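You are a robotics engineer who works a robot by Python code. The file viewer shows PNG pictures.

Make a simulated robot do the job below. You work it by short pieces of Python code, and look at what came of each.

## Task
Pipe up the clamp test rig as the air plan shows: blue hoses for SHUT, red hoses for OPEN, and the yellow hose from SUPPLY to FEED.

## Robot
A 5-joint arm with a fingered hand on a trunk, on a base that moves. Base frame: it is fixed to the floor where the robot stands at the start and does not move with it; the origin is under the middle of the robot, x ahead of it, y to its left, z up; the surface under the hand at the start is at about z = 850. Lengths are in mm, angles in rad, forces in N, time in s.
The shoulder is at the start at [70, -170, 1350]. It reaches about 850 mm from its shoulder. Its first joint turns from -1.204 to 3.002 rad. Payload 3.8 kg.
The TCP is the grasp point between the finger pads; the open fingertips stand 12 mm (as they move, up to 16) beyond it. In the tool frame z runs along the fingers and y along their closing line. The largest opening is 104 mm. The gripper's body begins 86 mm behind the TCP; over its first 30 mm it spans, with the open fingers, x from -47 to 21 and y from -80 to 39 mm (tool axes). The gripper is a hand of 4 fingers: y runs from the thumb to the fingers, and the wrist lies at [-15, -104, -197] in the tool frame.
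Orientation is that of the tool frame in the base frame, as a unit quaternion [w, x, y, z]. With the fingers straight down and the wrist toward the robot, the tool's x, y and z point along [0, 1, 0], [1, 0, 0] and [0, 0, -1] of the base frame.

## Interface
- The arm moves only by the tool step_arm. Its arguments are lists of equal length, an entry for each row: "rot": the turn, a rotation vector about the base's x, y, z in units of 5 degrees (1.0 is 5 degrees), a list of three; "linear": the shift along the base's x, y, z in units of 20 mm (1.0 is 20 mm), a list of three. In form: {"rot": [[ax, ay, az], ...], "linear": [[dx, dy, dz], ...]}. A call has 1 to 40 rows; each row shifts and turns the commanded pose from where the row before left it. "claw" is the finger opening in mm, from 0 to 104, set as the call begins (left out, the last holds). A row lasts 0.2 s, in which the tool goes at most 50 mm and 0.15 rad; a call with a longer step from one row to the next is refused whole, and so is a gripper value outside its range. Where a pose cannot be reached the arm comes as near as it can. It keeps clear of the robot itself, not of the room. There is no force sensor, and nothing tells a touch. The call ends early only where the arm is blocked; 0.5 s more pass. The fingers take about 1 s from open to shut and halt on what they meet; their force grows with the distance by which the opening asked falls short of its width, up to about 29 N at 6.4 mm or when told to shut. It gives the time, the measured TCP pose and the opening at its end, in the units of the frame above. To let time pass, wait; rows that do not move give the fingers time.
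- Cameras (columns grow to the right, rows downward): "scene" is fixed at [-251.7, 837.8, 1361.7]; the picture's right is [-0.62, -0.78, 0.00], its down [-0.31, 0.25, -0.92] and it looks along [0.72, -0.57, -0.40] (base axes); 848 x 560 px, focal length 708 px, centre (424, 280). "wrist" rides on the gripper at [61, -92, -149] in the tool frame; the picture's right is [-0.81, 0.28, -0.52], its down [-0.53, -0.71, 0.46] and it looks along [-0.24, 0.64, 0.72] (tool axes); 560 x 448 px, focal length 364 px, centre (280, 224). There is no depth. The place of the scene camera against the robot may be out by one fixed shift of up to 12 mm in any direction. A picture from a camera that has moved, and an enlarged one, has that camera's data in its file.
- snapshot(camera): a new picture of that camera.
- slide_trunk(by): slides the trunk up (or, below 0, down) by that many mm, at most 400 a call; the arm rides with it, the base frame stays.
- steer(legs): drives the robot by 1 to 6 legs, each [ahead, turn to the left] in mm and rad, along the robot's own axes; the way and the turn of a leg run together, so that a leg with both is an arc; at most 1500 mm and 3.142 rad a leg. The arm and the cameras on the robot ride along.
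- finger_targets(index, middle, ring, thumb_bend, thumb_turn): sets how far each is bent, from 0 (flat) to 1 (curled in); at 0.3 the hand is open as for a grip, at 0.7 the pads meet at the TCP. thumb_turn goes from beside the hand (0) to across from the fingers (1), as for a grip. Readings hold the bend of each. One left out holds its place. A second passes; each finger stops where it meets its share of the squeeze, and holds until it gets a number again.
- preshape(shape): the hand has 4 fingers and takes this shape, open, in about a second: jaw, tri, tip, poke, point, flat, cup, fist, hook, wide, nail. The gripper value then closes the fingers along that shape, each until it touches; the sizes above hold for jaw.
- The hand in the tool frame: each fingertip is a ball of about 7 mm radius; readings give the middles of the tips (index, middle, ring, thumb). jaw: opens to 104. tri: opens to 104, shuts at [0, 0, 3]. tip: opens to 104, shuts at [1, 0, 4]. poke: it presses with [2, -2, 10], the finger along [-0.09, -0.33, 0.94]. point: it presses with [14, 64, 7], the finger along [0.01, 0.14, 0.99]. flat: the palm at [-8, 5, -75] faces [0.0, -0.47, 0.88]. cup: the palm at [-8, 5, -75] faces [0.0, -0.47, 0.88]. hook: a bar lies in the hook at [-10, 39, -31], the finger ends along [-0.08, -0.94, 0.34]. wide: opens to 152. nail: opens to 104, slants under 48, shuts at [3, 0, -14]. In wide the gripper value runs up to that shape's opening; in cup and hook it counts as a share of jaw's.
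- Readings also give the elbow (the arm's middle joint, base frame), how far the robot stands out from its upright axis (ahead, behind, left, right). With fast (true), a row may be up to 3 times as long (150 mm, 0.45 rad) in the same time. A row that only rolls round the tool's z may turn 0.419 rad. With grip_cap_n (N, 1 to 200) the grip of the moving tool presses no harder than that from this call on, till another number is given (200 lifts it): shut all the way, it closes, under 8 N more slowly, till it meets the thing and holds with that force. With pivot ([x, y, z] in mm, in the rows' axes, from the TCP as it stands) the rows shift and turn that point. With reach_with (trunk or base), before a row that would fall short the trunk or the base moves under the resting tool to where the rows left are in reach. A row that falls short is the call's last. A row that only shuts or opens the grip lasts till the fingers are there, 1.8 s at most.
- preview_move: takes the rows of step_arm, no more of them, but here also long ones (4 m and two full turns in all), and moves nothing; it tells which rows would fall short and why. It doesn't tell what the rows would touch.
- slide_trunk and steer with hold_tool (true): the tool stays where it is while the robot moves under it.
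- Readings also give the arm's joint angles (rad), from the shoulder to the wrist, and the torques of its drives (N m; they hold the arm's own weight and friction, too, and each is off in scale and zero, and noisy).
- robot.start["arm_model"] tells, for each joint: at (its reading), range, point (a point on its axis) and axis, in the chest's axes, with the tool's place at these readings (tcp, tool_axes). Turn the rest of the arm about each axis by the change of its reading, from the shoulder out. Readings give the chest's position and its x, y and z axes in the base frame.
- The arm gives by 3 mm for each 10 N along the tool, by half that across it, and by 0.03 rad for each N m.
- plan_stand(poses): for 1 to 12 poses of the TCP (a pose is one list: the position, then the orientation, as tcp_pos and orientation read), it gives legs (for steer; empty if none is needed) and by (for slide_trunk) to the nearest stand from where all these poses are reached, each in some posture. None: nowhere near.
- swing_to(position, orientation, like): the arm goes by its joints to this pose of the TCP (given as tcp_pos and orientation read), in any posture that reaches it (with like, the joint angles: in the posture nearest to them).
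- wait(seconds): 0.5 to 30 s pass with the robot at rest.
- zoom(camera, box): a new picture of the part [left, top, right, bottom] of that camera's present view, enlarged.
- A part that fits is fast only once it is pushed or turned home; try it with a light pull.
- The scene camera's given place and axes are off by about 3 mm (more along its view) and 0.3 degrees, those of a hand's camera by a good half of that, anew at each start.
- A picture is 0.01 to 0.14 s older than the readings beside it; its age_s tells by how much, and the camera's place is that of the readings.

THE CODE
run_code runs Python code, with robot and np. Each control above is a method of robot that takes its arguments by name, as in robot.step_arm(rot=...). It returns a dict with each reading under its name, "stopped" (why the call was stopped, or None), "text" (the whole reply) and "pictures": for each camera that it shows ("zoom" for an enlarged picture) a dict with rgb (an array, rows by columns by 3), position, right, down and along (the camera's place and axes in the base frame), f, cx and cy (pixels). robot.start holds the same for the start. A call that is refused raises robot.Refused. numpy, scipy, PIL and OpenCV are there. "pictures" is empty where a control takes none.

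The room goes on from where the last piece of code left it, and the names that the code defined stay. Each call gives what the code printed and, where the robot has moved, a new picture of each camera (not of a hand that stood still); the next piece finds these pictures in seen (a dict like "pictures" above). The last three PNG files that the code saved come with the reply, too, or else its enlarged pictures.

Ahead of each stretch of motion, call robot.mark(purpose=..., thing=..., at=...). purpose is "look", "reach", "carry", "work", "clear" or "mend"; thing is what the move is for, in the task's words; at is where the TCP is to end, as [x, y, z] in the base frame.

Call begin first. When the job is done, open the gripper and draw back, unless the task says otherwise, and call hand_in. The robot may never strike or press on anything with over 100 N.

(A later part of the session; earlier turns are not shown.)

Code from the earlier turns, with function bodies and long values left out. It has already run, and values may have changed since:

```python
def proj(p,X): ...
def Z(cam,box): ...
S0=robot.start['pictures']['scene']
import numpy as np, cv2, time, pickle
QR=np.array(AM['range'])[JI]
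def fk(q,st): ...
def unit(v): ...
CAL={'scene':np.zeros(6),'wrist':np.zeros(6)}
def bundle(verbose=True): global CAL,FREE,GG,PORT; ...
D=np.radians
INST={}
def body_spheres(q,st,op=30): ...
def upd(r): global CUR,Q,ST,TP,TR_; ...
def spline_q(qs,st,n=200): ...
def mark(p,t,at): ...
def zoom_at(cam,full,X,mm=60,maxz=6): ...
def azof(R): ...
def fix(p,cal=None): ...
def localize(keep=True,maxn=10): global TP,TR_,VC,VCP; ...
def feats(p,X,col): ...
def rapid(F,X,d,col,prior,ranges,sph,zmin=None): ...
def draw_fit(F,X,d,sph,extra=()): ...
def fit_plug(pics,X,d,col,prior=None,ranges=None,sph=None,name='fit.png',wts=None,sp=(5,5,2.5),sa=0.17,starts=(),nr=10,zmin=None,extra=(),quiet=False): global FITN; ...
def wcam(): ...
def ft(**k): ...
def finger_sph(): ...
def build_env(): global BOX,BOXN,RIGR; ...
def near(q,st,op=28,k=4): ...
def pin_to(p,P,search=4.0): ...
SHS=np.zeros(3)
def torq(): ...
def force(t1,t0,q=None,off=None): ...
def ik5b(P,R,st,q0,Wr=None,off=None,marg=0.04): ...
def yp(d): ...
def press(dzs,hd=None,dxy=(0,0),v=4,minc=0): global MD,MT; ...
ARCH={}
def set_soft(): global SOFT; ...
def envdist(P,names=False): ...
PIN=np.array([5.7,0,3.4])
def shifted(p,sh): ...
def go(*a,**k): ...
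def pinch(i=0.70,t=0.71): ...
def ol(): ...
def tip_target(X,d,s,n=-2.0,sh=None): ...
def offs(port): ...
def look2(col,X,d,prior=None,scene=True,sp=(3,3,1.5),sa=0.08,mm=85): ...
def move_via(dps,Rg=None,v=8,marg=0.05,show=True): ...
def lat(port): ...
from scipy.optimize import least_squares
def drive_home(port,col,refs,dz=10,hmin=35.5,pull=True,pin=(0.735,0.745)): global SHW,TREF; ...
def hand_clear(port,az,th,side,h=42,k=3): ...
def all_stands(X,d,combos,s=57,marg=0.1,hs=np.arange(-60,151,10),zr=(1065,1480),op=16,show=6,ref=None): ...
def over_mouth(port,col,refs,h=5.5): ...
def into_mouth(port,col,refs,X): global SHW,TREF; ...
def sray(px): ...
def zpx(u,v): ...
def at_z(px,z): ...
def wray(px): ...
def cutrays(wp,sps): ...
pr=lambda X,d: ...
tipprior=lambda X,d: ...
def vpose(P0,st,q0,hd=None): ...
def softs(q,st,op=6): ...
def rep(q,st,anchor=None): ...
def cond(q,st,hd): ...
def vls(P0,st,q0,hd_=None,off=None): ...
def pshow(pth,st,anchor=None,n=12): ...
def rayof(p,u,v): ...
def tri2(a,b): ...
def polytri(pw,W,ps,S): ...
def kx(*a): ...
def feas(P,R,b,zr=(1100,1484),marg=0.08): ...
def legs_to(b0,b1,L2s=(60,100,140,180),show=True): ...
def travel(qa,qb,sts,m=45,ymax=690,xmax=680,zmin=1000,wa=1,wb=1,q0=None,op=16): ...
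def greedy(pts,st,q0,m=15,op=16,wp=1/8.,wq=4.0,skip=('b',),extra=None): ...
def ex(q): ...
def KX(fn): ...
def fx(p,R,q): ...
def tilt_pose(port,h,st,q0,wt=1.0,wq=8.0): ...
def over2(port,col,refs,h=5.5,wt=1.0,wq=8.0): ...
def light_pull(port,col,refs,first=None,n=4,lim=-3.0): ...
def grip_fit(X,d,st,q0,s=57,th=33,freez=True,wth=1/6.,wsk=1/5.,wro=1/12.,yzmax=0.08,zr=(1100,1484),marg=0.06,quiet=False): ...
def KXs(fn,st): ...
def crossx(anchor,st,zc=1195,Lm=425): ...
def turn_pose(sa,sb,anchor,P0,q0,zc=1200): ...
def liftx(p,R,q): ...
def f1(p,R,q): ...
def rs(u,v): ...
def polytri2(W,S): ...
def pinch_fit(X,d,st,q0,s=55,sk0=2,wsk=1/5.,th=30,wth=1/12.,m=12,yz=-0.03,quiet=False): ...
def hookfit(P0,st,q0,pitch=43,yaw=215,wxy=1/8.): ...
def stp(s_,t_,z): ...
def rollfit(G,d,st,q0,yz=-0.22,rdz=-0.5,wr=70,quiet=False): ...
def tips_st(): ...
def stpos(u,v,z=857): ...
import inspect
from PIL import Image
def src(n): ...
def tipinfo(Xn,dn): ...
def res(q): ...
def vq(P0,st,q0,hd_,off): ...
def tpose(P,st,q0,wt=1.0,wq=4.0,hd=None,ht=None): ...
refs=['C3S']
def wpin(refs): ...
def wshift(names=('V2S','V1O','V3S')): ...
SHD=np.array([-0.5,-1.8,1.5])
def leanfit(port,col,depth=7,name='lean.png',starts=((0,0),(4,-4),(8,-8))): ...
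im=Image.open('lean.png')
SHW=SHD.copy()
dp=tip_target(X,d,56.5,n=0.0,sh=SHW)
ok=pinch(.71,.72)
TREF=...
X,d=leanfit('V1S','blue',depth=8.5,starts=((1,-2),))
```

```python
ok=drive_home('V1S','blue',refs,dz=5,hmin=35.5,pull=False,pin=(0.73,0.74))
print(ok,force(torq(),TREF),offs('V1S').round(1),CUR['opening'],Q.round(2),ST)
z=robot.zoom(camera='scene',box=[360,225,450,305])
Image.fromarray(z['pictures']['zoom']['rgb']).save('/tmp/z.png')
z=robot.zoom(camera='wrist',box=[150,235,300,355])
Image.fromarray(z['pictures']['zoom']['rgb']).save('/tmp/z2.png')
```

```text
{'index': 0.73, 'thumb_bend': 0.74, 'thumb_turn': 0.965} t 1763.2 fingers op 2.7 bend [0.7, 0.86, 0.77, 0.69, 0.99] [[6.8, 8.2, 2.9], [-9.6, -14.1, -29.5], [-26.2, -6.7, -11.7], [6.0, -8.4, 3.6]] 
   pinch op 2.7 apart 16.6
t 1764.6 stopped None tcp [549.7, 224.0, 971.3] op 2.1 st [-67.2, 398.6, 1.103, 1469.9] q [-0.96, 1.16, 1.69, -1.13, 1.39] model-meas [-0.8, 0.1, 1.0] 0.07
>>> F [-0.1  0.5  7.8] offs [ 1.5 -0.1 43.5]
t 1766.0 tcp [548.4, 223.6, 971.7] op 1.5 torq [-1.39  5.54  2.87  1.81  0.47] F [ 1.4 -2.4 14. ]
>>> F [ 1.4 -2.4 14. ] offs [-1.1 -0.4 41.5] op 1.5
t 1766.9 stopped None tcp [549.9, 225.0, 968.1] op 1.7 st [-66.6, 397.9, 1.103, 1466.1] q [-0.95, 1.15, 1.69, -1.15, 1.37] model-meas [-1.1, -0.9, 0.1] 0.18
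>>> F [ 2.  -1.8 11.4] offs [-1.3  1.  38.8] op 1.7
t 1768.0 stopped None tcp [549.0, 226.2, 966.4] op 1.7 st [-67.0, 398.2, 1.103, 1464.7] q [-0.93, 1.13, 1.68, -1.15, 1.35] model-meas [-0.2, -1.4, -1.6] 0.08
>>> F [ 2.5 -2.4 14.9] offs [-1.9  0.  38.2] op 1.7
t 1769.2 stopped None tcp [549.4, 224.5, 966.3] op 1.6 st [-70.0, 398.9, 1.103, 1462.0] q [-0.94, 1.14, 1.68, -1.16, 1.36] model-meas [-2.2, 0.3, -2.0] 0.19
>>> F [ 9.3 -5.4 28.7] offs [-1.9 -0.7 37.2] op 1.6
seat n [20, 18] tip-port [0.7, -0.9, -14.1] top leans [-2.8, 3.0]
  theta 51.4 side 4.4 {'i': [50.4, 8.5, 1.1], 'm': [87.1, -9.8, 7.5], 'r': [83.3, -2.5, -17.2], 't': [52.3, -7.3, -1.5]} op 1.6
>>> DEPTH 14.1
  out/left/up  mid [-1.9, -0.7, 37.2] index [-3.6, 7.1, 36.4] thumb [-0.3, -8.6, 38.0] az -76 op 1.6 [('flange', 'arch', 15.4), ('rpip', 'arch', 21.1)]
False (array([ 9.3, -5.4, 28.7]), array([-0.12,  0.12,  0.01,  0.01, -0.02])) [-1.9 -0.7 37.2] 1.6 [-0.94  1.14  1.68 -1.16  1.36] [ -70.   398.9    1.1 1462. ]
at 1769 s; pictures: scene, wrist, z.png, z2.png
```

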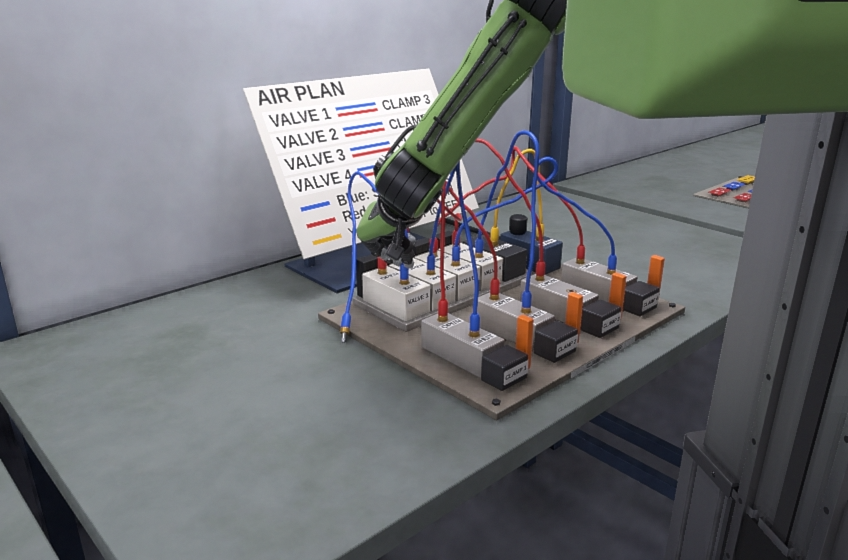

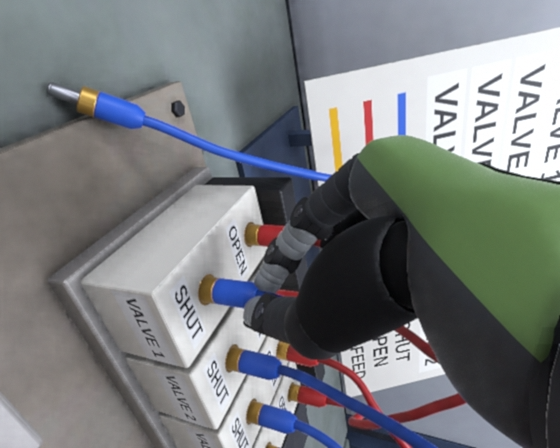

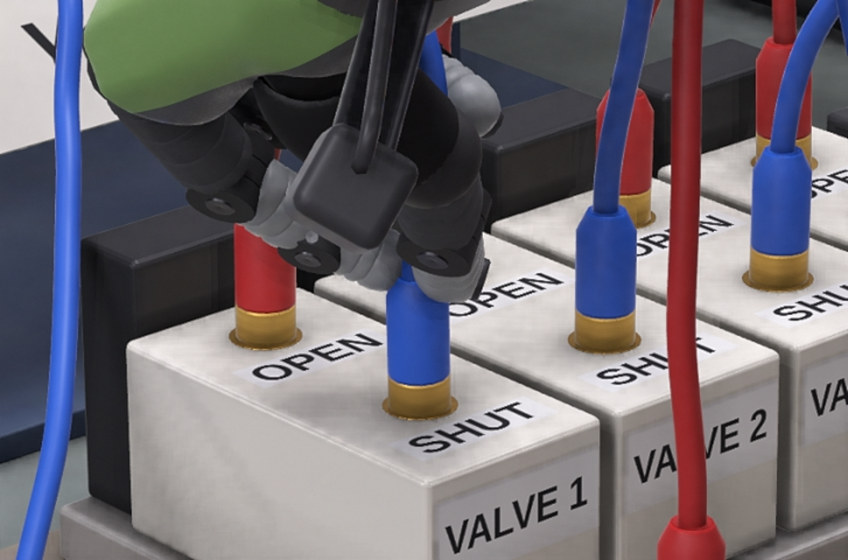

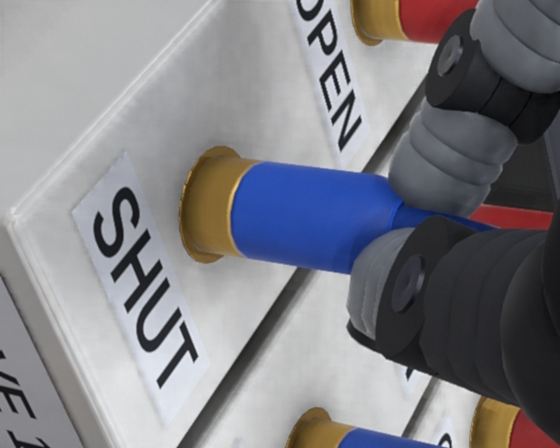

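```python
dd=light_pull('V1S','blue',refs,first=7.5,n=6,lim=-3.0)
print(force(torq(),TREF),offs('V1S').round(1),CUR['opening'],ST)
z=robot.zoom(camera='scene',box=[360,225,450,305])
Image.fromarray(z['pictures']['zoom']['rgb']).save('/tmp/z.png')
z=robot.zoom(camera='scene',box=[280,130,580,368])
Image.fromarray(z['pictures']['zoom']['rgb']).save('/tmp/z2.png')
```

```text
t 1770.1 stopped None tcp [549.6, 225.2, 966.4] op 1.4 st [-66.0, 397.8, 1.103, 1463.9] q [-0.95, 1.15, 1.69, -1.15, 1.38] model-meas [-0.1, -1.1, -0.4] 0.13
>>> PULL [-0.1 -0.1  4.4] op 1.4
t 1771.4 stopped None tcp [549.3, 223.4, 969.7] op 1.5 st [-66.5, 396.8, 1.103, 1467.3] q [-0.95, 1.14, 1.69, -1.14, 1.37] model-meas [-0.7, -1.1, -1.3] 0.1
>>> PULL [ 1.8 -2.2  0.8] op 1.5
t 1771.9 stopped None tcp [549.2, 223.4, 970.1] op 1.4 st [-63.7, 398.5, 1.103, 1468.8] q [-0.96, 1.15, 1.69, -1.14, 1.38] model-meas [1.5, 0.9, 0.4] 0.15
>>> PULL [ 0.7 -1.   0.4] op 1.4
t 1772.7 stopped None tcp [551.3, 224.4, 971.1] op 1.9 st [-65.0, 397.5, 1.103, 1471.7] q [-0.94, 1.14, 1.68, -1.14, 1.37] model-meas [-0.8, -0.5, 0.7] 0.09
>>> PULL [-0.9 -0.8 -6.2] op 1.9
seat n [26, 26] tip-port [-3.5, 3.2, -16.8] top leans [15.0, -10.3]
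  theta 34.0 side -8.5 {'i': [59.5, 0.6, 11.8], 'm': [86.2, -25.4, 30.2], 'r': [91.4, -18.9, 6.1], 't': [57.6, -15.1, 10.2]} op 1.9
>>> DEPTH 16.8
(array([-0.9, -0.8, -6.2]), array([-0.91,  0.76,  0.05,  0.06, -0.03])) [-0.1  2.1 42.9] 1.9 [ -65.   397.5    1.1 1471.7]
at 1773 s; pictures: scene, wrist, z.png, z2.png
```

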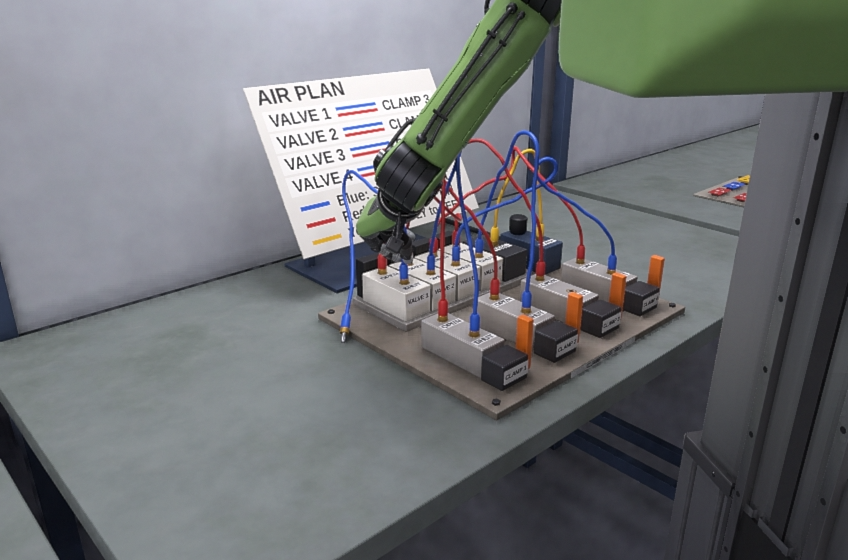

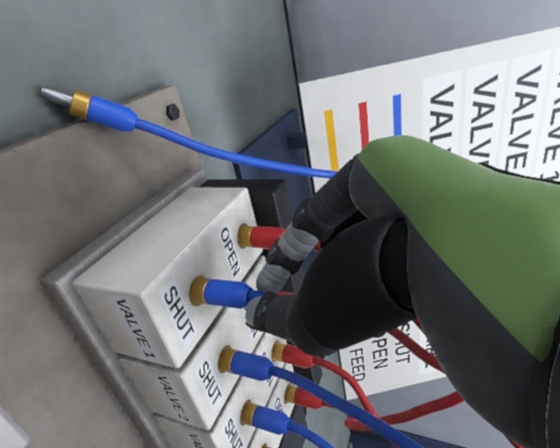

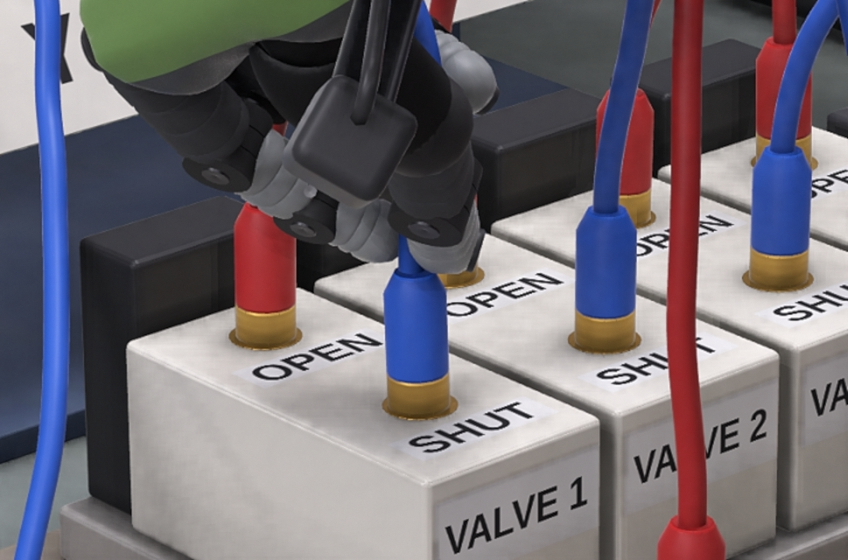

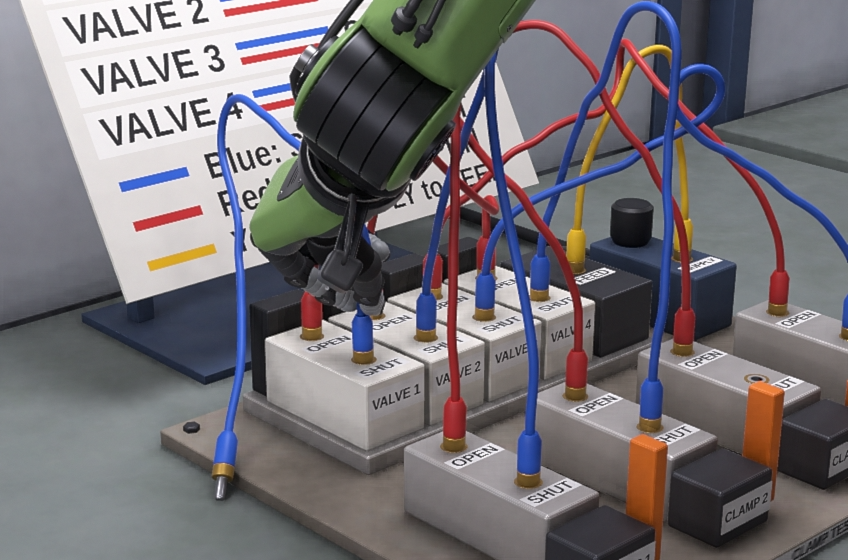

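```python
INST['V1S']='blue';build_env()
print(PORT['V1O'].round(),PORT['V2S'].round(),PORT['V2O'].round())
t,R_,_,_=fk(Q,ST);a=D(azof(R_));o_=np.array([np.cos(a),np.sin(a),0]);l_=np.array([-o_[1],o_[0],0]);p0=t+R_@PIN
qs=[Q]
for dist,side,up in ((15,0,6),(35,-2,14),(55,-18,22),(72,-45,30),(85,-80,38)):
    q,e,er=ik5b(p0-o_*dist+l_*side+[0,0,up],R_,ST,qs[-1],None,PIN,0.05);qs.append(q);t2,R2_,_,_=fk(q,ST)
    print(q.round(2),(t2+R2_@PIN).round(),round(e,1),er.round(),round(azof(R2_)),[(n[0],n[1],round(n[2])) for n in near(q,ST,12,3)])
zs=robot.zoom(camera='scene',box=[300,140,480,350])['pictures']['zoom']
Image.fromarray(zs['rgb']).save('/tmp/z.png')
zw=robot.snapshot(camera='wrist')['pictures']['wrist']
for u,v in ((42,92),(135,125),(230,157),(333,174)): print(u,v,[ (lambda r:(r[0]+r[1]*(z-r[0][2])/r[1][2]).round())(rayof(zw,u,v)) for z in (856,900)])
```

```text
[602. 228. 924.] [552. 168. 924.] [605. 172. 924.]
[-0.92  1.14  1.73 -1.19  1.35] [546. 240. 971.] 0.0 [ 0.  0. -0.] -75 [('ttip', 'plugV1S', 6), ('itip', 'plugV1S', 8), ('idip', 'plugV1S', 23)]
[-0.89  1.13  1.79 -1.27  1.32] [539. 259. 979.] 0.0 [ 0.  1. -0.] -75 [('ttip', 'plugV1S', 26), ('itip', 'plugV1S', 28), ('idip', 'plugV1S', 41)]
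[-0.89  1.12  1.88 -1.36  1.32] [519. 275. 987.] 0.0 [ 0.  1. -0.] -75 [('itip', 'plugV1S', 47), ('ttip', 'plugV1S', 51), ('tip_', 'arch', 55)]
[-0.91  1.11  1.98 -1.45  1.33] [489. 285. 995.] 0.0 [-0. -0.  0.] -77 [('tip_', 'arch', 44), ('ttip', 'arch', 46), ('rtip', 'arch', 47)]
[-0.94  1.1   2.1  -1.54  1.35] [ 452.  289. 1003.] 0.0 [-1. -2.  1.] -79 [('rtip', 'arch', 27), ('ttip', 'arch', 36), ('rdip', 'arch', 39)]
42 92 [array([555., 333., 856.]), array([525., 334., 900.])]
135 125 [array([608., 303., 856.]), array([565., 311., 900.])]
230 157 [array([709., 247., 856.]), array([642., 268., 900.])]
333 174 [array([1019.,  109.,  856.]), array([881., 163., 900.])]
at 1773 s; pictures: z.png
```

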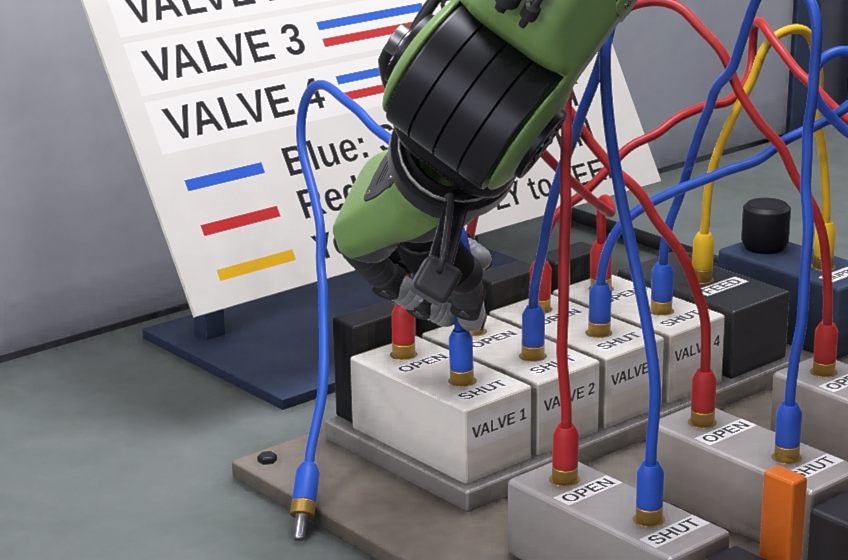

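```python
q5_=ik5b(np.array([462,305,1005.]),R_,ST,qs[4],None,PIN,0.05)[0]
mark('clear','blue hose',np.array([462,305,1005.]))
ft(index=.645,thumb_bend=.655,ring=.60)
r=go(spline_q([Q]+qs[1:5]+[q5_],ST),v=11,w=0.08,acc=4,v1=3,quiet=True)
z=robot.zoom(camera='scene',box=[260,120,560,380])
Image.fromarray(z['pictures']['zoom']['rgb']).save('/tmp/z2.png')
```

```text
{'index': 0.645, 'thumb_bend': 0.655, 'ring': 0.6} t 1773.8 fingers op 14.8 bend [0.64, 0.86, 0.61, 0.65, 0.99] [[6.0, 14.5, 3.7], [-8.9, -13.9, -30.2], [-28.1, 20.7, -0.7], [4.5, -14.8, 3.2]]
at 1777 s; pictures: scene, wrist, z2.png
```

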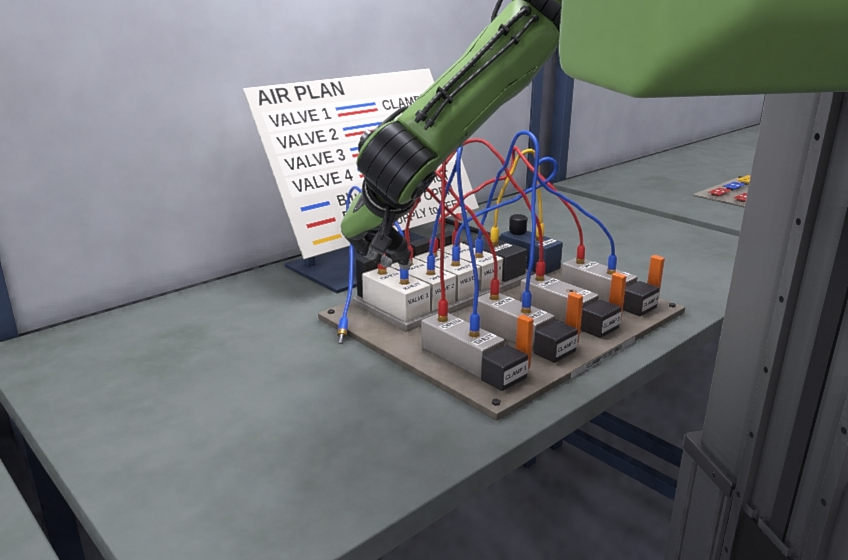

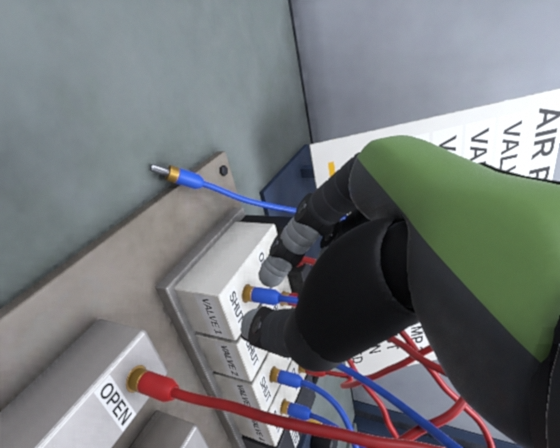

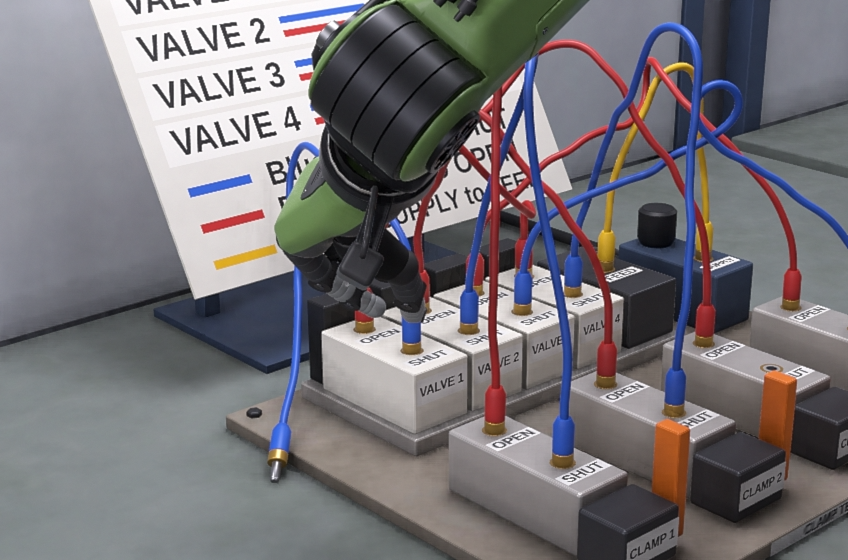

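```python
zs=robot.zoom(camera='scene',box=[310,170,420,360])['pictures']['zoom']
Image.fromarray(zs['rgb']).save('/tmp/z.png')
zw=robot.snapshot(camera='wrist')['pictures']['wrist']
sc=robot.snapshot(camera='scene')['pictures']['scene']
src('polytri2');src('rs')
a_,e=tri2(rayof(zw,153,167),rayof(sc,340.5,343));b_,e2=tri2(rayof(zw,204,183),rayof(sc,345,317));print(a_.round(1),round(e,1),b_.round(1),round(e2,1),np.linalg.norm(a_-b_),yp(unit(a_-b_)))
r_=rayof(sc,340.5,343);print(r_[0]+r_[1]*(854.5-r_[0][2])/r_[1][2]);r_=rayof(zw,153,167);X0=r_[0]+r_[1]*(854.5-r_[0][2])/r_[1][2];print(X0)
SHW=wshift(('V1S','V2S','C1O'));print(SHW)
d0=unit(np.array([np.cos(D(155))*np.cos(D(40)),np.sin(D(155))*np.cos(D(40)),-np.sin(D(40))]))
XE,dE=look2('blue',X0+SHW*[1,1,0],d0,prior=tipprior,scene=True,sa=0.2)
XE,dE=look2('blue',XE,dE,prior=tipprior,scene=True,sa=0.1)
Image.fromarray(zs['rgb']).save('/tmp/z.png')
```

```text
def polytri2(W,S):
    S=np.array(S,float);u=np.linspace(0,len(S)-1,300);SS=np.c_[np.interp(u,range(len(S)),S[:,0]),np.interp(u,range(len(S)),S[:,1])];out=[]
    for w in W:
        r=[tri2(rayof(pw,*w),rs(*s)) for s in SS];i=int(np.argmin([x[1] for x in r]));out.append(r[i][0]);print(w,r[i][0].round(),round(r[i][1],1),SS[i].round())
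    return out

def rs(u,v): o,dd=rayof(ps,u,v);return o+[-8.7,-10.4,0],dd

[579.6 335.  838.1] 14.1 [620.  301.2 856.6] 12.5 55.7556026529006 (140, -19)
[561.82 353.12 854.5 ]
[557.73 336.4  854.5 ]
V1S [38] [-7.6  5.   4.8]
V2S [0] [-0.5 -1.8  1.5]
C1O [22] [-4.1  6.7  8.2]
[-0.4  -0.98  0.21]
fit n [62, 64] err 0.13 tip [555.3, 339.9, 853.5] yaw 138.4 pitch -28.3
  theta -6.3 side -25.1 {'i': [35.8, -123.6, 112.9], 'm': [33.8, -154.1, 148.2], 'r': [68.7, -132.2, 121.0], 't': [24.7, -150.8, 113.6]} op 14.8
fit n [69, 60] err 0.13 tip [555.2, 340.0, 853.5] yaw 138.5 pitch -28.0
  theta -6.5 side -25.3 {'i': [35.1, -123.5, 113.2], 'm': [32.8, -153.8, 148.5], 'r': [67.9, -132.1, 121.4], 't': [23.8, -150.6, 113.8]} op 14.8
at 1777 s; pictures: f_V2S.png, f_C1O.png, z.png
```

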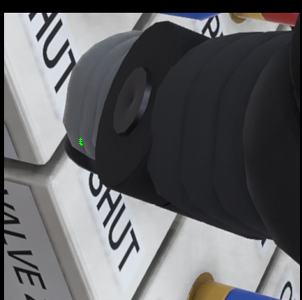

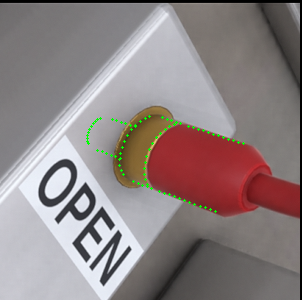

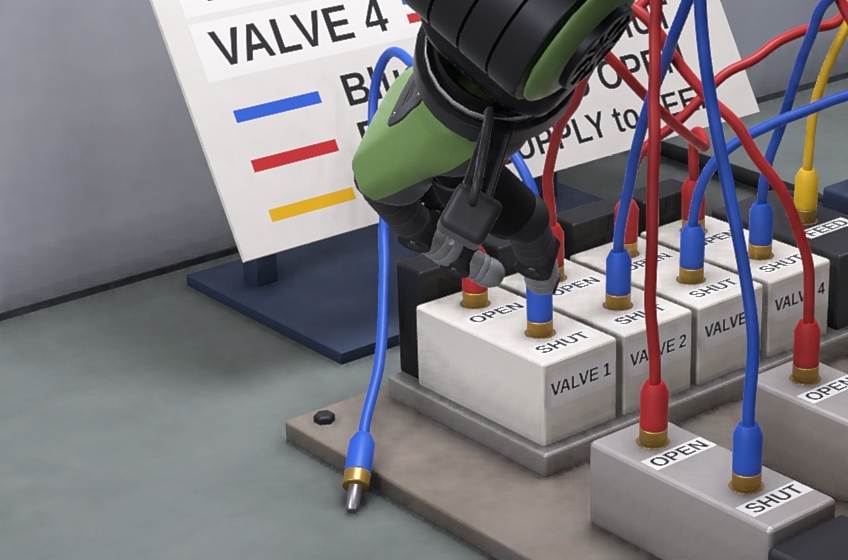

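```python
ps=robot.snapshot(camera='scene')['pictures']['scene'];pw=robot.snapshot(camera='wrist')['pictures']['wrist']
W_=[(205,184),(225,193),(245,200),(270,206),(293,210)];S_=[(345,317),(348,303),(350.5,288),(351,270),(351,250),(349.5,225),(348.5,205),(351,191),(356,187)]
pts=polytri2(W_,S_)
o,dd=rs(356,187)
for k in (980,1020,1060,1100): print(k,(o+dd*k).round())
print(ARCH.keys(),{k:np.shape(v) for k,v in ARCH.items()});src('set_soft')
print(XE-dE*48,XE-dE*57)
```

```text
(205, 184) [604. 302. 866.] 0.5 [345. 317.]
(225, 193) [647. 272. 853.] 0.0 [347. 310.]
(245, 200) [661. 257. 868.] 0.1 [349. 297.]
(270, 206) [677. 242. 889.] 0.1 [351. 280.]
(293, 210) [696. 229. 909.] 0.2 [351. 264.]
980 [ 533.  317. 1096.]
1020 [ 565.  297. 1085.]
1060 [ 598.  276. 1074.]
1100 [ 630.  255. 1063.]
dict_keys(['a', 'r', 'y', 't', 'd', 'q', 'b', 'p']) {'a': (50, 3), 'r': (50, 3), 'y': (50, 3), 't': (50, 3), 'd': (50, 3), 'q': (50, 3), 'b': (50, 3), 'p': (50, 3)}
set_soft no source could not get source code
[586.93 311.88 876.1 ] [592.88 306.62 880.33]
at 1777 s; pictures: none, as the robot has not moved
```

```python
E_=np.array([(548,224,957),(552,226,990),(575,232,1020),(620,236,1040),(670,228,1052),(705,215,1035),(715,215,990),(700,228,940),(665,252,915.)])
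u=np.linspace(0,len(E_)-1,50);ARCH['e']=np.c_[[np.interp(u,range(len(E_)),E_[:,k]) for k in range(3)]].T;set_soft()
ft_ring=CUR['bend'] if 'bend' in CUR else None
G=XE-dE*57
def gsearch(st,q0,sk0=-12,th=36,yz=0.0,m=14,wsk=1/8.,wth=1/10.,wro=12):
    def parts(q):
        t,R,_,_=fk(q,st);v=R.T@dE;return t+R@PIN,np.degrees(np.arctan2(v[2],v[0])),np.degrees(np.arcsin(v[1])),R
    def res(q):
        p,t_,sk,R=parts(q);P,r=body_spheres(q,st,14);dd=envdist(P)-r
        dd=np.where(np.linalg.norm(P-p,axis=1)<22,99,dd)
        return np.r_[(p-G),(t_-th)*wth,(sk-sk0)*wsk,(R[2,1]-yz)*wro,np.maximum(0,m-dd)/6]
    s_=least_squares(res,np.clip(q0,QR[:,0]+.08,QR[:,1]-.08),bounds=(QR[:,0]+.07,QR[:,1]-.07),max_nfev=60);q=s_.x;p,t_,sk,R=parts(q)
    return s_.cost,q,(round(np.linalg.norm(p-G),1),round(t_),round(sk),round(np.degrees(np.arcsin(R[2,1]))),yp(R[:,0]))
res_=[]
for h in (0.5,0.7,0.9,1.103,1.3):
    for z in (1290,1340,1390,1440,1475):
        st=np.array([ST[0],ST[1],h,z]);b=min([gsearch(st,np.array(s0)) for s0 in ([-0.9,1.2,1.5,-0.3,1.6],[-0.5,0.9,1.4,-0.3,1.3])],key=lambda x:x[0])
        print(h,z,round(b[0],1),b[1].round(2),'err/th/skew/roll/x',b[2],[(n[0],n[1],round(n[2])) for n in near(b[1],st,14,6) if n[0] not in('itip','ttip','tip_')][:2])
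```

```text
0.5 1290 70.6 [-0.21  0.74  1.63 -0.09  0.65] err/th/skew/roll/x (np.float64(1.1), 7, -29, 40, (119, -5)) [('wr1', 'arch', -16), ('flange', 'plugC1O', -6)]
0.5 1340 76.7 [-0.15  0.62  1.49 -0.05  0.57] err/th/skew/roll/x (np.float64(1.2), 8, -32, 38, (115, -3)) [('wr1', 'arch', -24), ('wrist', 'arch', -10)]
0.5 1390 5.1 [ 0.29  0.38  1.33 -1.18  0.08] err/th/skew/roll/x (np.float64(0.1), 17, -24, -8, (108, -19)) [('fa', 'arch', 8), ('idip', 'plate', 17)]
0.5 1440 3.7 [ 0.24  0.37  1.2  -0.91  0.1 ] err/th/skew/roll/x (np.float64(0.0), 16, -26, -3, (108, -17)) [('fa', 'arch', 15), ('rtip', 'V1', 16)]
0.5 1475 3.4 [ 0.27  0.35  1.04 -0.76  0.09] err/th/skew/roll/x (np.float64(0.0), 17, -25, -3, (109, -16)) [('rtip', 'V1', 16), ('idip', 'plate', 19)]
0.7 1290 26.1 [-0.58  1.28  1.7  -0.25  1.28] err/th/skew/roll/x (np.float64(0.3), 20, -19, 18, (125, -4)) [('wrist', 'arch', -13), ('flange', 'arch', -2)]
0.7 1340 31.4 [-0.43  0.99  1.55 -0.13  0.94] err/th/skew/roll/x (np.float64(0.2), 16, -20, 24, (125, -6)) [('wrist', 'arch', -10), ('palm2', 'arch', -3)]
0.7 1390 9.4 [-0.06  0.64  1.54 -1.    0.35] err/th/skew/roll/x (np.float64(0.3), 4, -22, 0, (113, -26)) [('fa', 'arch', -2), ('fa', 'arch', 14)]
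0.7 1440 4.9 [ 0.05  0.56  1.31 -0.95  0.37] err/th/skew/roll/x (np.float64(0.1), 12, -27, -4, (107, -22)) [('fa', 'arch', 11), ('rtip', 'V1', 18)]
0.7 1475 4.2 [ 0.05  0.53  1.17 -0.76  0.36] err/th/skew/roll/x (np.float64(0.0), 13, -26, -1, (109, -20)) [('rtip', 'V1', 17), ('fa', 'arch', 18)]
0.9 1290 10.6 [-1.06  1.74  1.92 -1.08  1.68] err/th/skew/roll/x (np.float64(0.2), -8, -17, 5, (119, -36)) [('fa', 'arch', 11), ('idip', 'plate', 20)]
0.9 1340 8.1 [-1.08  1.7   1.67 -0.51  1.81] err/th/skew/roll/x (np.float64(0.8), 13, -12, -2, (124, -16)) [('fa', 'arch', -5), ('wrist', 'arch', 12)]
0.9 1390 36.1 [-0.65  1.11  1.4  -0.09  1.21] err/th/skew/roll/x (np.float64(0.5), 22, -14, 10, (127, -5)) [('fa', 'arch', -21), ('wrist', 'arch', -12)]
0.9 1440 6.4 [-0.2   0.74  1.37 -0.97  0.7 ] err/th/skew/roll/x (np.float64(0.1), 7, -28, -3, (106, -27)) [('fa', 'arch', 11), ('idip', 'plate', 18)]
0.9 1475 4.7 [-0.23  0.72  1.24 -0.67  0.7 ] err/th/skew/roll/x (np.float64(0.0), 9, -24, 1, (111, -21)) [('fa', 'arch', 13), ('fa', 'arch', 14)]
1.103 1290 18.6 [-1.02  1.46  1.9  -1.41  1.44] err/th/skew/roll/x (np.float64(0.2), -24, -19, 4, (114, -52)) [('idip', 'plate', 18), ('fa', 'arch', 23)]
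1.103 1340 10.5 [-1.08  1.46  1.78 -1.08  1.66] err/th/skew/roll/x (np.float64(0.2), -8, -21, 3, (114, -37)) [('idip', 'plate', 19), ('rtip', 'V1', 25)]
1.103 1390 3.4 [-1.08  1.4   1.53 -0.5   1.83] err/th/skew/roll/x (np.float64(0.3), 16, -19, -3, (116, -15)) [('fa', 'arch', 6), ('rtip', 'V1', 16)]
1.103 1440 4.8 [-0.67  0.99  1.4  -0.66  1.24] err/th/skew/roll/x (np.float64(0.1), 9, -22, 1, (113, -22)) [('fa', 'arch', 10), ('fa', 'arch', 15)]
1.103 1475 4.1 [-0.55  0.88  1.24 -0.54  1.12] err/th/skew/roll/x (np.float64(0.1), 11, -22, 0, (113, -19)) [('fa', 'arch', 11), ('rtip', 'V1', 17)]
1.3 1290 27.1 [-1.08  1.3   1.81 -1.6   1.38] err/th/skew/roll/x (np.float64(0.2), -37, -21, 3, (110, -65)) [('idip', 'plate', 15), ('cam', 'table', 17)]
1.3 1340 18.2 [-1.08  1.26  1.72 -1.34  1.51] err/th/skew/roll/x (np.float64(0.2), -23, -22, 2, (112, -52)) [('idip', 'plate', 17), ('rtip', 'V1', 33)]
1.3 1390 9.8 [-1.08  1.21  1.58 -0.99  1.67] err/th/skew/roll/x (np.float64(0.2), -6, -23, 1, (112, -36)) [('idip', 'plate', 19), ('rtip', 'V1', 25)]
1.3 1440 2.2 [-1.03  1.12  1.26 -0.29  1.81] err/th/skew/roll/x (np.float64(0.1), 22, -20, -5, (113, -11)) [('fa', 'arch', 12), ('rtip', 'V1', 14)]
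1.3 1475 2.4 [-0.83  0.96  1.13 -0.29  1.55] err/th/skew/roll/x (np.float64(0.1), 18, -21, -3, (114, -13)) [('fa', 'arch', 10), ('rtip', 'V1', 15)]
at 1777 s; pictures: none, as the robot has not moved
```

```python
c,qg,info=gsearch(np.array(ST,float),np.array([-0.55,0.88,1.24,-0.54,1.12]),th=40,m=12);print(c,qg.round(2),info,softs(qg,ST))
t,Rg,_,_=fk(qg,ST)
qpre=ik5b(G-Rg[:,2]*38,Rg,ST,qg,None,PIN,0.06)[0]
qmid=(Q+qpre)/2;t2,Rm,_,_=fk(qmid,ST);print((t2+Rm@PIN).round())
qmid=ik5b(np.array([535,325,975.]),Rm,ST,qmid,None,PIN,0.06)[0]
pth=spline_q([Q,qmid,qpre],ST)
ft(ring=.42,index=.635,thumb_bend=.65)
mn=99
for q in pth[::25]+[pth[-1]] if isinstance(pth,list) else list(pth[::25])+[pth[-1]]:
    n=near(q,ST,16,2);mn=min(mn,n[0][2]);t2,R2_,_,_=fk(q,ST);print(q.round(2),(t2+R2_@PIN).round(),[(a[0],a[1],round(a[2])) for a in n])
if mn>6:
    mark('reach','blue hose',G)
    r=go(pth,v=16,w=0.09,acc=4,v1=3,quiet=True)
    XE,dE=look2('blue',XE,dE,prior=tipprior,scene=True,sa=0.08)
    z=robot.zoom(camera='scene',box=[280,220,440,360])
    Image.fromarray(z['pictures']['zoom']['rgb']).save('/tmp/z2.png')
```

```text
5.026193030031762 [-0.56  0.89  1.25 -0.53  1.17] (np.float64(0.1), 12, -23, 1, (112, -18)) {}
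[530. 318. 949.]
{'ring': 0.42, 'index': 0.635, 'thumb_bend': 0.65} t 1778.1 fingers op 16.8 bend [0.63, 0.86, 0.42, 0.65, 0.99] [[6.3, 16.4, 4.3], [-8.9, -13.9, -30.2], [-26.8, 44.2, 0.1], [4.5, -14.8, 3.2]] 
[-0.86  1.06  2.08 -1.56  1.26] [ 463.  305. 1005.] [('rtip', 'arch', 45), ('ttip', 'arch', 52)]
[-0.86  1.1   2.02 -1.45  1.33] [486. 316. 999.] [('rtip', 'arch', 65), ('ttip', 'arch', 70)]
[-0.86  1.13  1.96 -1.34  1.38] [507. 323. 991.] [('tip_', 'arch', 83), ('rdip', 'arch', 83)]
[-0.86  1.14  1.89 -1.22  1.41] [525. 326. 982.] [('rtip', 'arch', 74), ('rdip', 'arch', 76)]
[-0.85  1.14  1.81 -1.11  1.42] [540. 324. 971.] [('rtip', 'arch', 65), ('rdip', 'arch', 69)]
[-0.83  1.13  1.73 -0.99  1.41] [555. 322. 960.] [('rtip', 'arch', 62), ('ttip', 'V1', 67)]
[-0.79  1.11  1.64 -0.88  1.4 ] [570. 322. 948.] [('fa', 'arch', 56), ('rtip', 'V1', 58)]
[-0.75  1.06  1.54 -0.76  1.37] [582. 320. 934.] [('fa', 'arch', 41), ('rtip', 'V1', 44)]
[-0.7   1.01  1.44 -0.64  1.33] [588. 317. 916.] [('fa', 'arch', 25), ('rtip', 'V1', 30)]
fit n [22, 71] err 0.07 tip [554.1, 340.6, 854.0] yaw 138.3 pitch -28.4
  theta 12.5 side -23.5 {'i': [69.4, 12.8, 36.5], 'm': [77.8, -23.9, 66.8], 'r': [110.9, 25.0, 33.4], 't': [58.8, -16.6, 37.1]} op 16.9
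at 1782 s; pictures: scene, wrist, z2.png
```

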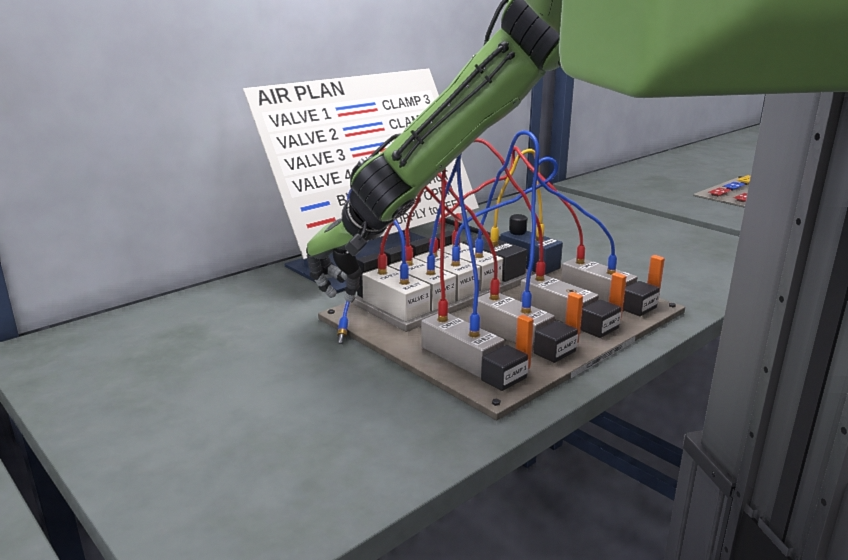

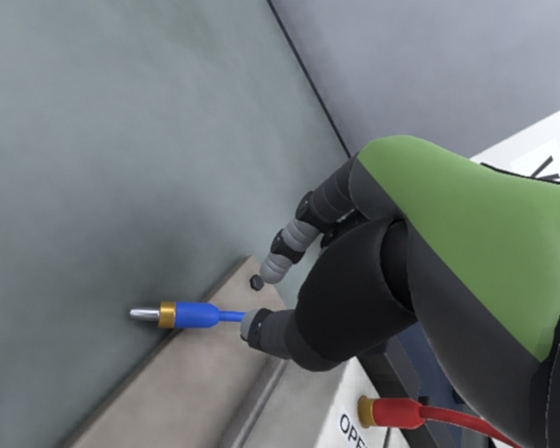

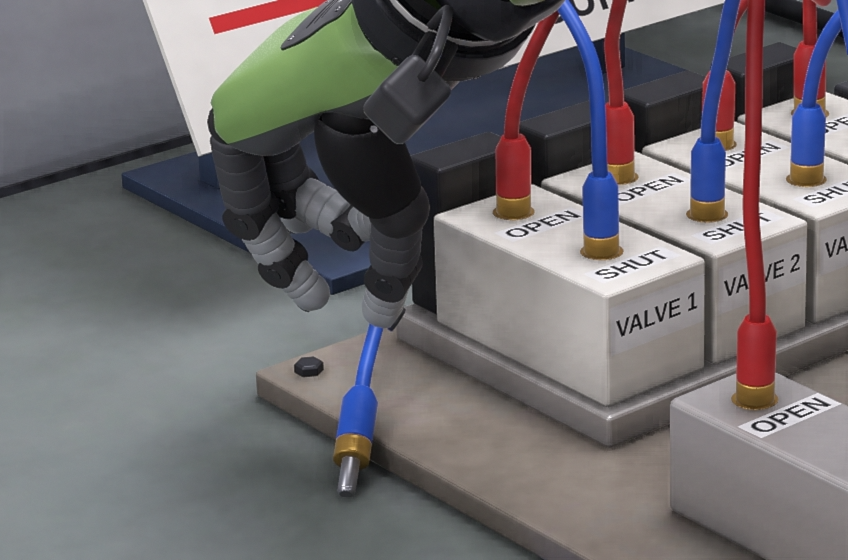

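```python
dE0=dE.copy();XE0=XE.copy()
def pr(X,d): return [(X[2]-853.8)/0.7,(np.degrees(np.arcsin(d[2]))+28.2)/1.0]
SHW=np.zeros(3)
for dx in ((0,0),(2,0),(-2,0),(0,2),(0,-2)):
    Xw,dw=look2('blue',XE0+[dx[0],dx[1],0],dE0,prior=pr,scene=False,sa=0.05)
p=zoom_at('wrist',wcam(),Xw-dw*30,90)
Xw,dw=fit_plug([p],Xw,dw,'blue',pr,None,finger_sph(),'f.png',sp=(2,2,1),sa=0.05,quiet=True);print(FITN,Xw.round(1),yp(dw))
im=Image.fromarray(p['rgb']);from PIL import ImageDraw;dr=ImageDraw.Draw(im)
for s_ in (0,15,23,48,57,66,75):
    u,v=proj(p,Xw-dw*s_);dr.ellipse([u-2,v-2,u+2,v+2],fill=(255,255,0))
im.save('/tmp/w.png')
```

```text
fit n [62] err 0.06 tip [556.0, 342.4, 853.1] yaw 138.3 pitch -27.9
  theta 12.0 side -23.6 {'i': [68.9, 11.0, 37.5], 'm': [77.0, -25.5, 68.1], 'r': [110.5, 23.2, 34.8], 't': [58.3, -18.4, 38.2]} op 16.9
fit n [63] err 0.07 tip [555.9, 342.4, 853.1] yaw 138.3 pitch -27.9
  theta 12.0 side -23.6 {'i': [69.0, 11.1, 37.5], 'm': [77.1, -25.5, 68.0], 'r': [110.6, 23.3, 34.7], 't': [58.3, -18.3, 38.2]} op 16.9
fit n [61] err 0.06 tip [555.9, 342.4, 853.1] yaw 138.3 pitch -27.9
  theta 12.0 side -23.6 {'i': [69.0, 11.0, 37.5], 'm': [77.0, -25.5, 68.1], 'r': [110.6, 23.2, 34.7], 't': [58.3, -18.3, 38.2]} op 16.9
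fit n [64] err 0.06 tip [555.9, 342.5, 853.1] yaw 138.3 pitch -27.9
  theta 12.0 side -23.6 {'i': [69.0, 11.1, 37.4], 'm': [77.1, -25.5, 68.0], 'r': [110.6, 23.3, 34.6], 't': [58.3, -18.3, 38.1]} op 16.9
fit n [64] err 0.07 tip [555.9, 342.4, 853.1] yaw 138.3 pitch -27.9
  theta 12.0 side -23.6 {'i': [69.0, 11.0, 37.4], 'm': [77.1, -25.5, 68.0], 'r': [110.6, 23.2, 34.6], 't': [58.3, -18.3, 38.1]} op 16.9
[61] [556.  342.4 853.1] (138, -28)
at 1782 s; pictures: f.png, w.png
```

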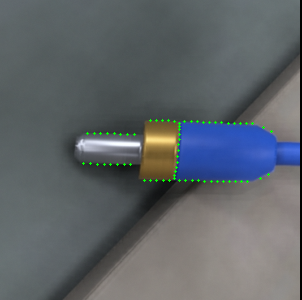

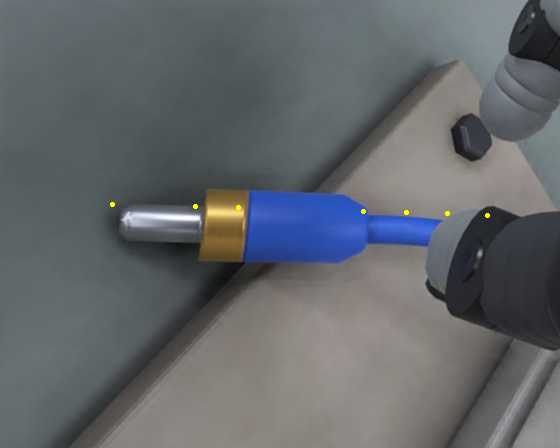

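```python
print(p.keys())
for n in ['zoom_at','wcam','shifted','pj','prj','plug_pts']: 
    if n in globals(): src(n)
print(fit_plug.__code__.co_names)
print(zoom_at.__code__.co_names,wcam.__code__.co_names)
print([ (k,type(v).__name__) for k,v in CAL.items()] if isinstance(CAL,dict) else CAL)
```

```text
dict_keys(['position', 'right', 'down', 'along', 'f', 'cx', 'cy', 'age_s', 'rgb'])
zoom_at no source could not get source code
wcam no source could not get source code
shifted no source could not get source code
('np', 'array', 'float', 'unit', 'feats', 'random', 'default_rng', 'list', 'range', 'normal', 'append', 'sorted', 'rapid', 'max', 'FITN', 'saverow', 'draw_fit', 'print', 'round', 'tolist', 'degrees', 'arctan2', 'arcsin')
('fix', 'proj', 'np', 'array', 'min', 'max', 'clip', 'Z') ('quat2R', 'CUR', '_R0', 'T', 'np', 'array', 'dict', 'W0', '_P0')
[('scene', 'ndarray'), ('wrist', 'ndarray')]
at 1782 s; pictures: none, as the robot has not moved
```

```python
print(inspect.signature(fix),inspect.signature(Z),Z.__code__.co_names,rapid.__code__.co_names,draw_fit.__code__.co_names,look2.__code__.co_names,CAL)
pf=fix(p) if len(inspect.signature(fix).parameters)==1 else None
if pf is not None:
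    for s_ in (0,23,48,57): print(s_,proj(p,Xw-dw*s_).round(),proj(pf,Xw-dw*s_).round())
```

```text
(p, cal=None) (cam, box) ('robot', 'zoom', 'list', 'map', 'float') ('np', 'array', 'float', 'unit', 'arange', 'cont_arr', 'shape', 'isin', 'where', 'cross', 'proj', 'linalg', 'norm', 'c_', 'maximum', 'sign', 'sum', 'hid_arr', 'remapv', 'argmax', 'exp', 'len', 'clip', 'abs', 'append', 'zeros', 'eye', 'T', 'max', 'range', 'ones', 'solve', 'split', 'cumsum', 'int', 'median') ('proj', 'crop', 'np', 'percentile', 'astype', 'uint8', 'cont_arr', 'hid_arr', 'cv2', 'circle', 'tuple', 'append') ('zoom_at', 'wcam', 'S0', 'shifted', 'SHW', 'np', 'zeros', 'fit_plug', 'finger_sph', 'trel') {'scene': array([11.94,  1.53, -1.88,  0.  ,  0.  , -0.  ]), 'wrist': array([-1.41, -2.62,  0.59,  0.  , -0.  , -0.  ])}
at 1782 s; pictures: none, as the robot has not moved
```

```python
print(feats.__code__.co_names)
pf=fix(p)
im=Image.fromarray(p['rgb']);dr=ImageDraw.Draw(im)
for s_ in (0,15,23,48,57,66,75):
    u,v=proj(pf,Xw-dw*s_);dr.ellipse([u-2,v-2,u+2,v+2],fill=(255,255,0))
T=np.array(CUR['fingertips'])
for i in (0,3):
    u,v=proj(pf,TP+TR_@T[i]);dr.ellipse([u-3,v-3,u+3,v+3],fill=(255,0,0))
im.save('/tmp/w.png')
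```

```text
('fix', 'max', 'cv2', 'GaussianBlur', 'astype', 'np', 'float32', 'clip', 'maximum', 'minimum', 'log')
at 1782 s; pictures: w.png
```

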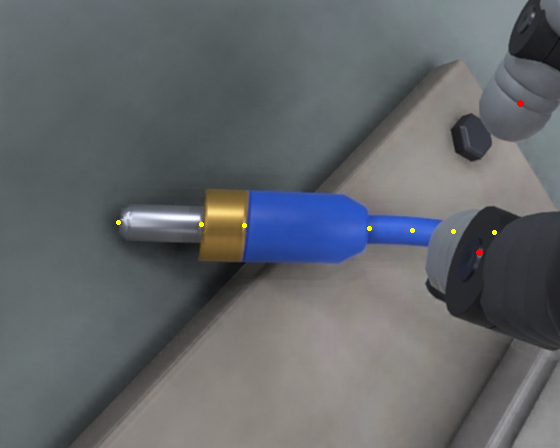

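```python
XE,dE=Xw,dw
dp=tip_target(XE,dE,58,n=-0.5);print(dp.round(1))
zt=TR_[:,2];lat_=dp-zt*(dp@zt)
T0_=torq()
r=move_via([lat_*0.8+zt*(dp@zt)*0.4,lat_+zt*(dp@zt)*0.72,dp],v=9,marg=0.05)
print(force(torq(),T0_)[0])
XE,dE=look2('blue',XE,dE,prior=pr,scene=False,sa=0.06)
z=robot.zoom(camera='scene',box=[300,270,400,350])
Image.fromarray(z['pictures']['zoom']['rgb']).save('/tmp/z.png')
z=robot.zoom(camera='wrist',box=[140,240,320,384])
Image.fromarray(z['pictures']['zoom']['rgb']).save('/tmp/z2.png')
```

```text
[  7.  -11.6 -36.5]
err [ 0.1 -0.6  0. ] [-0.56  0.9   1.24 -0.53  1.17] [('fa', 'arch', 7.3), ('ttip', 'plate', 9.7)]
[ 1.1  0.4 -3.7]
fit n [61] err 0.05 tip [555.7, 341.6, 853.3] yaw 138.2 pitch -28.1
  theta 12.6 side -23.3 {'i': [64.4, 15.0, -2.5], 'm': [72.9, -21.6, 27.9], 'r': [105.9, 27.4, -5.6], 't': [53.9, -14.4, -1.8]} op 16.9
at 1783 s; pictures: scene, wrist, z.png, z2.png
```

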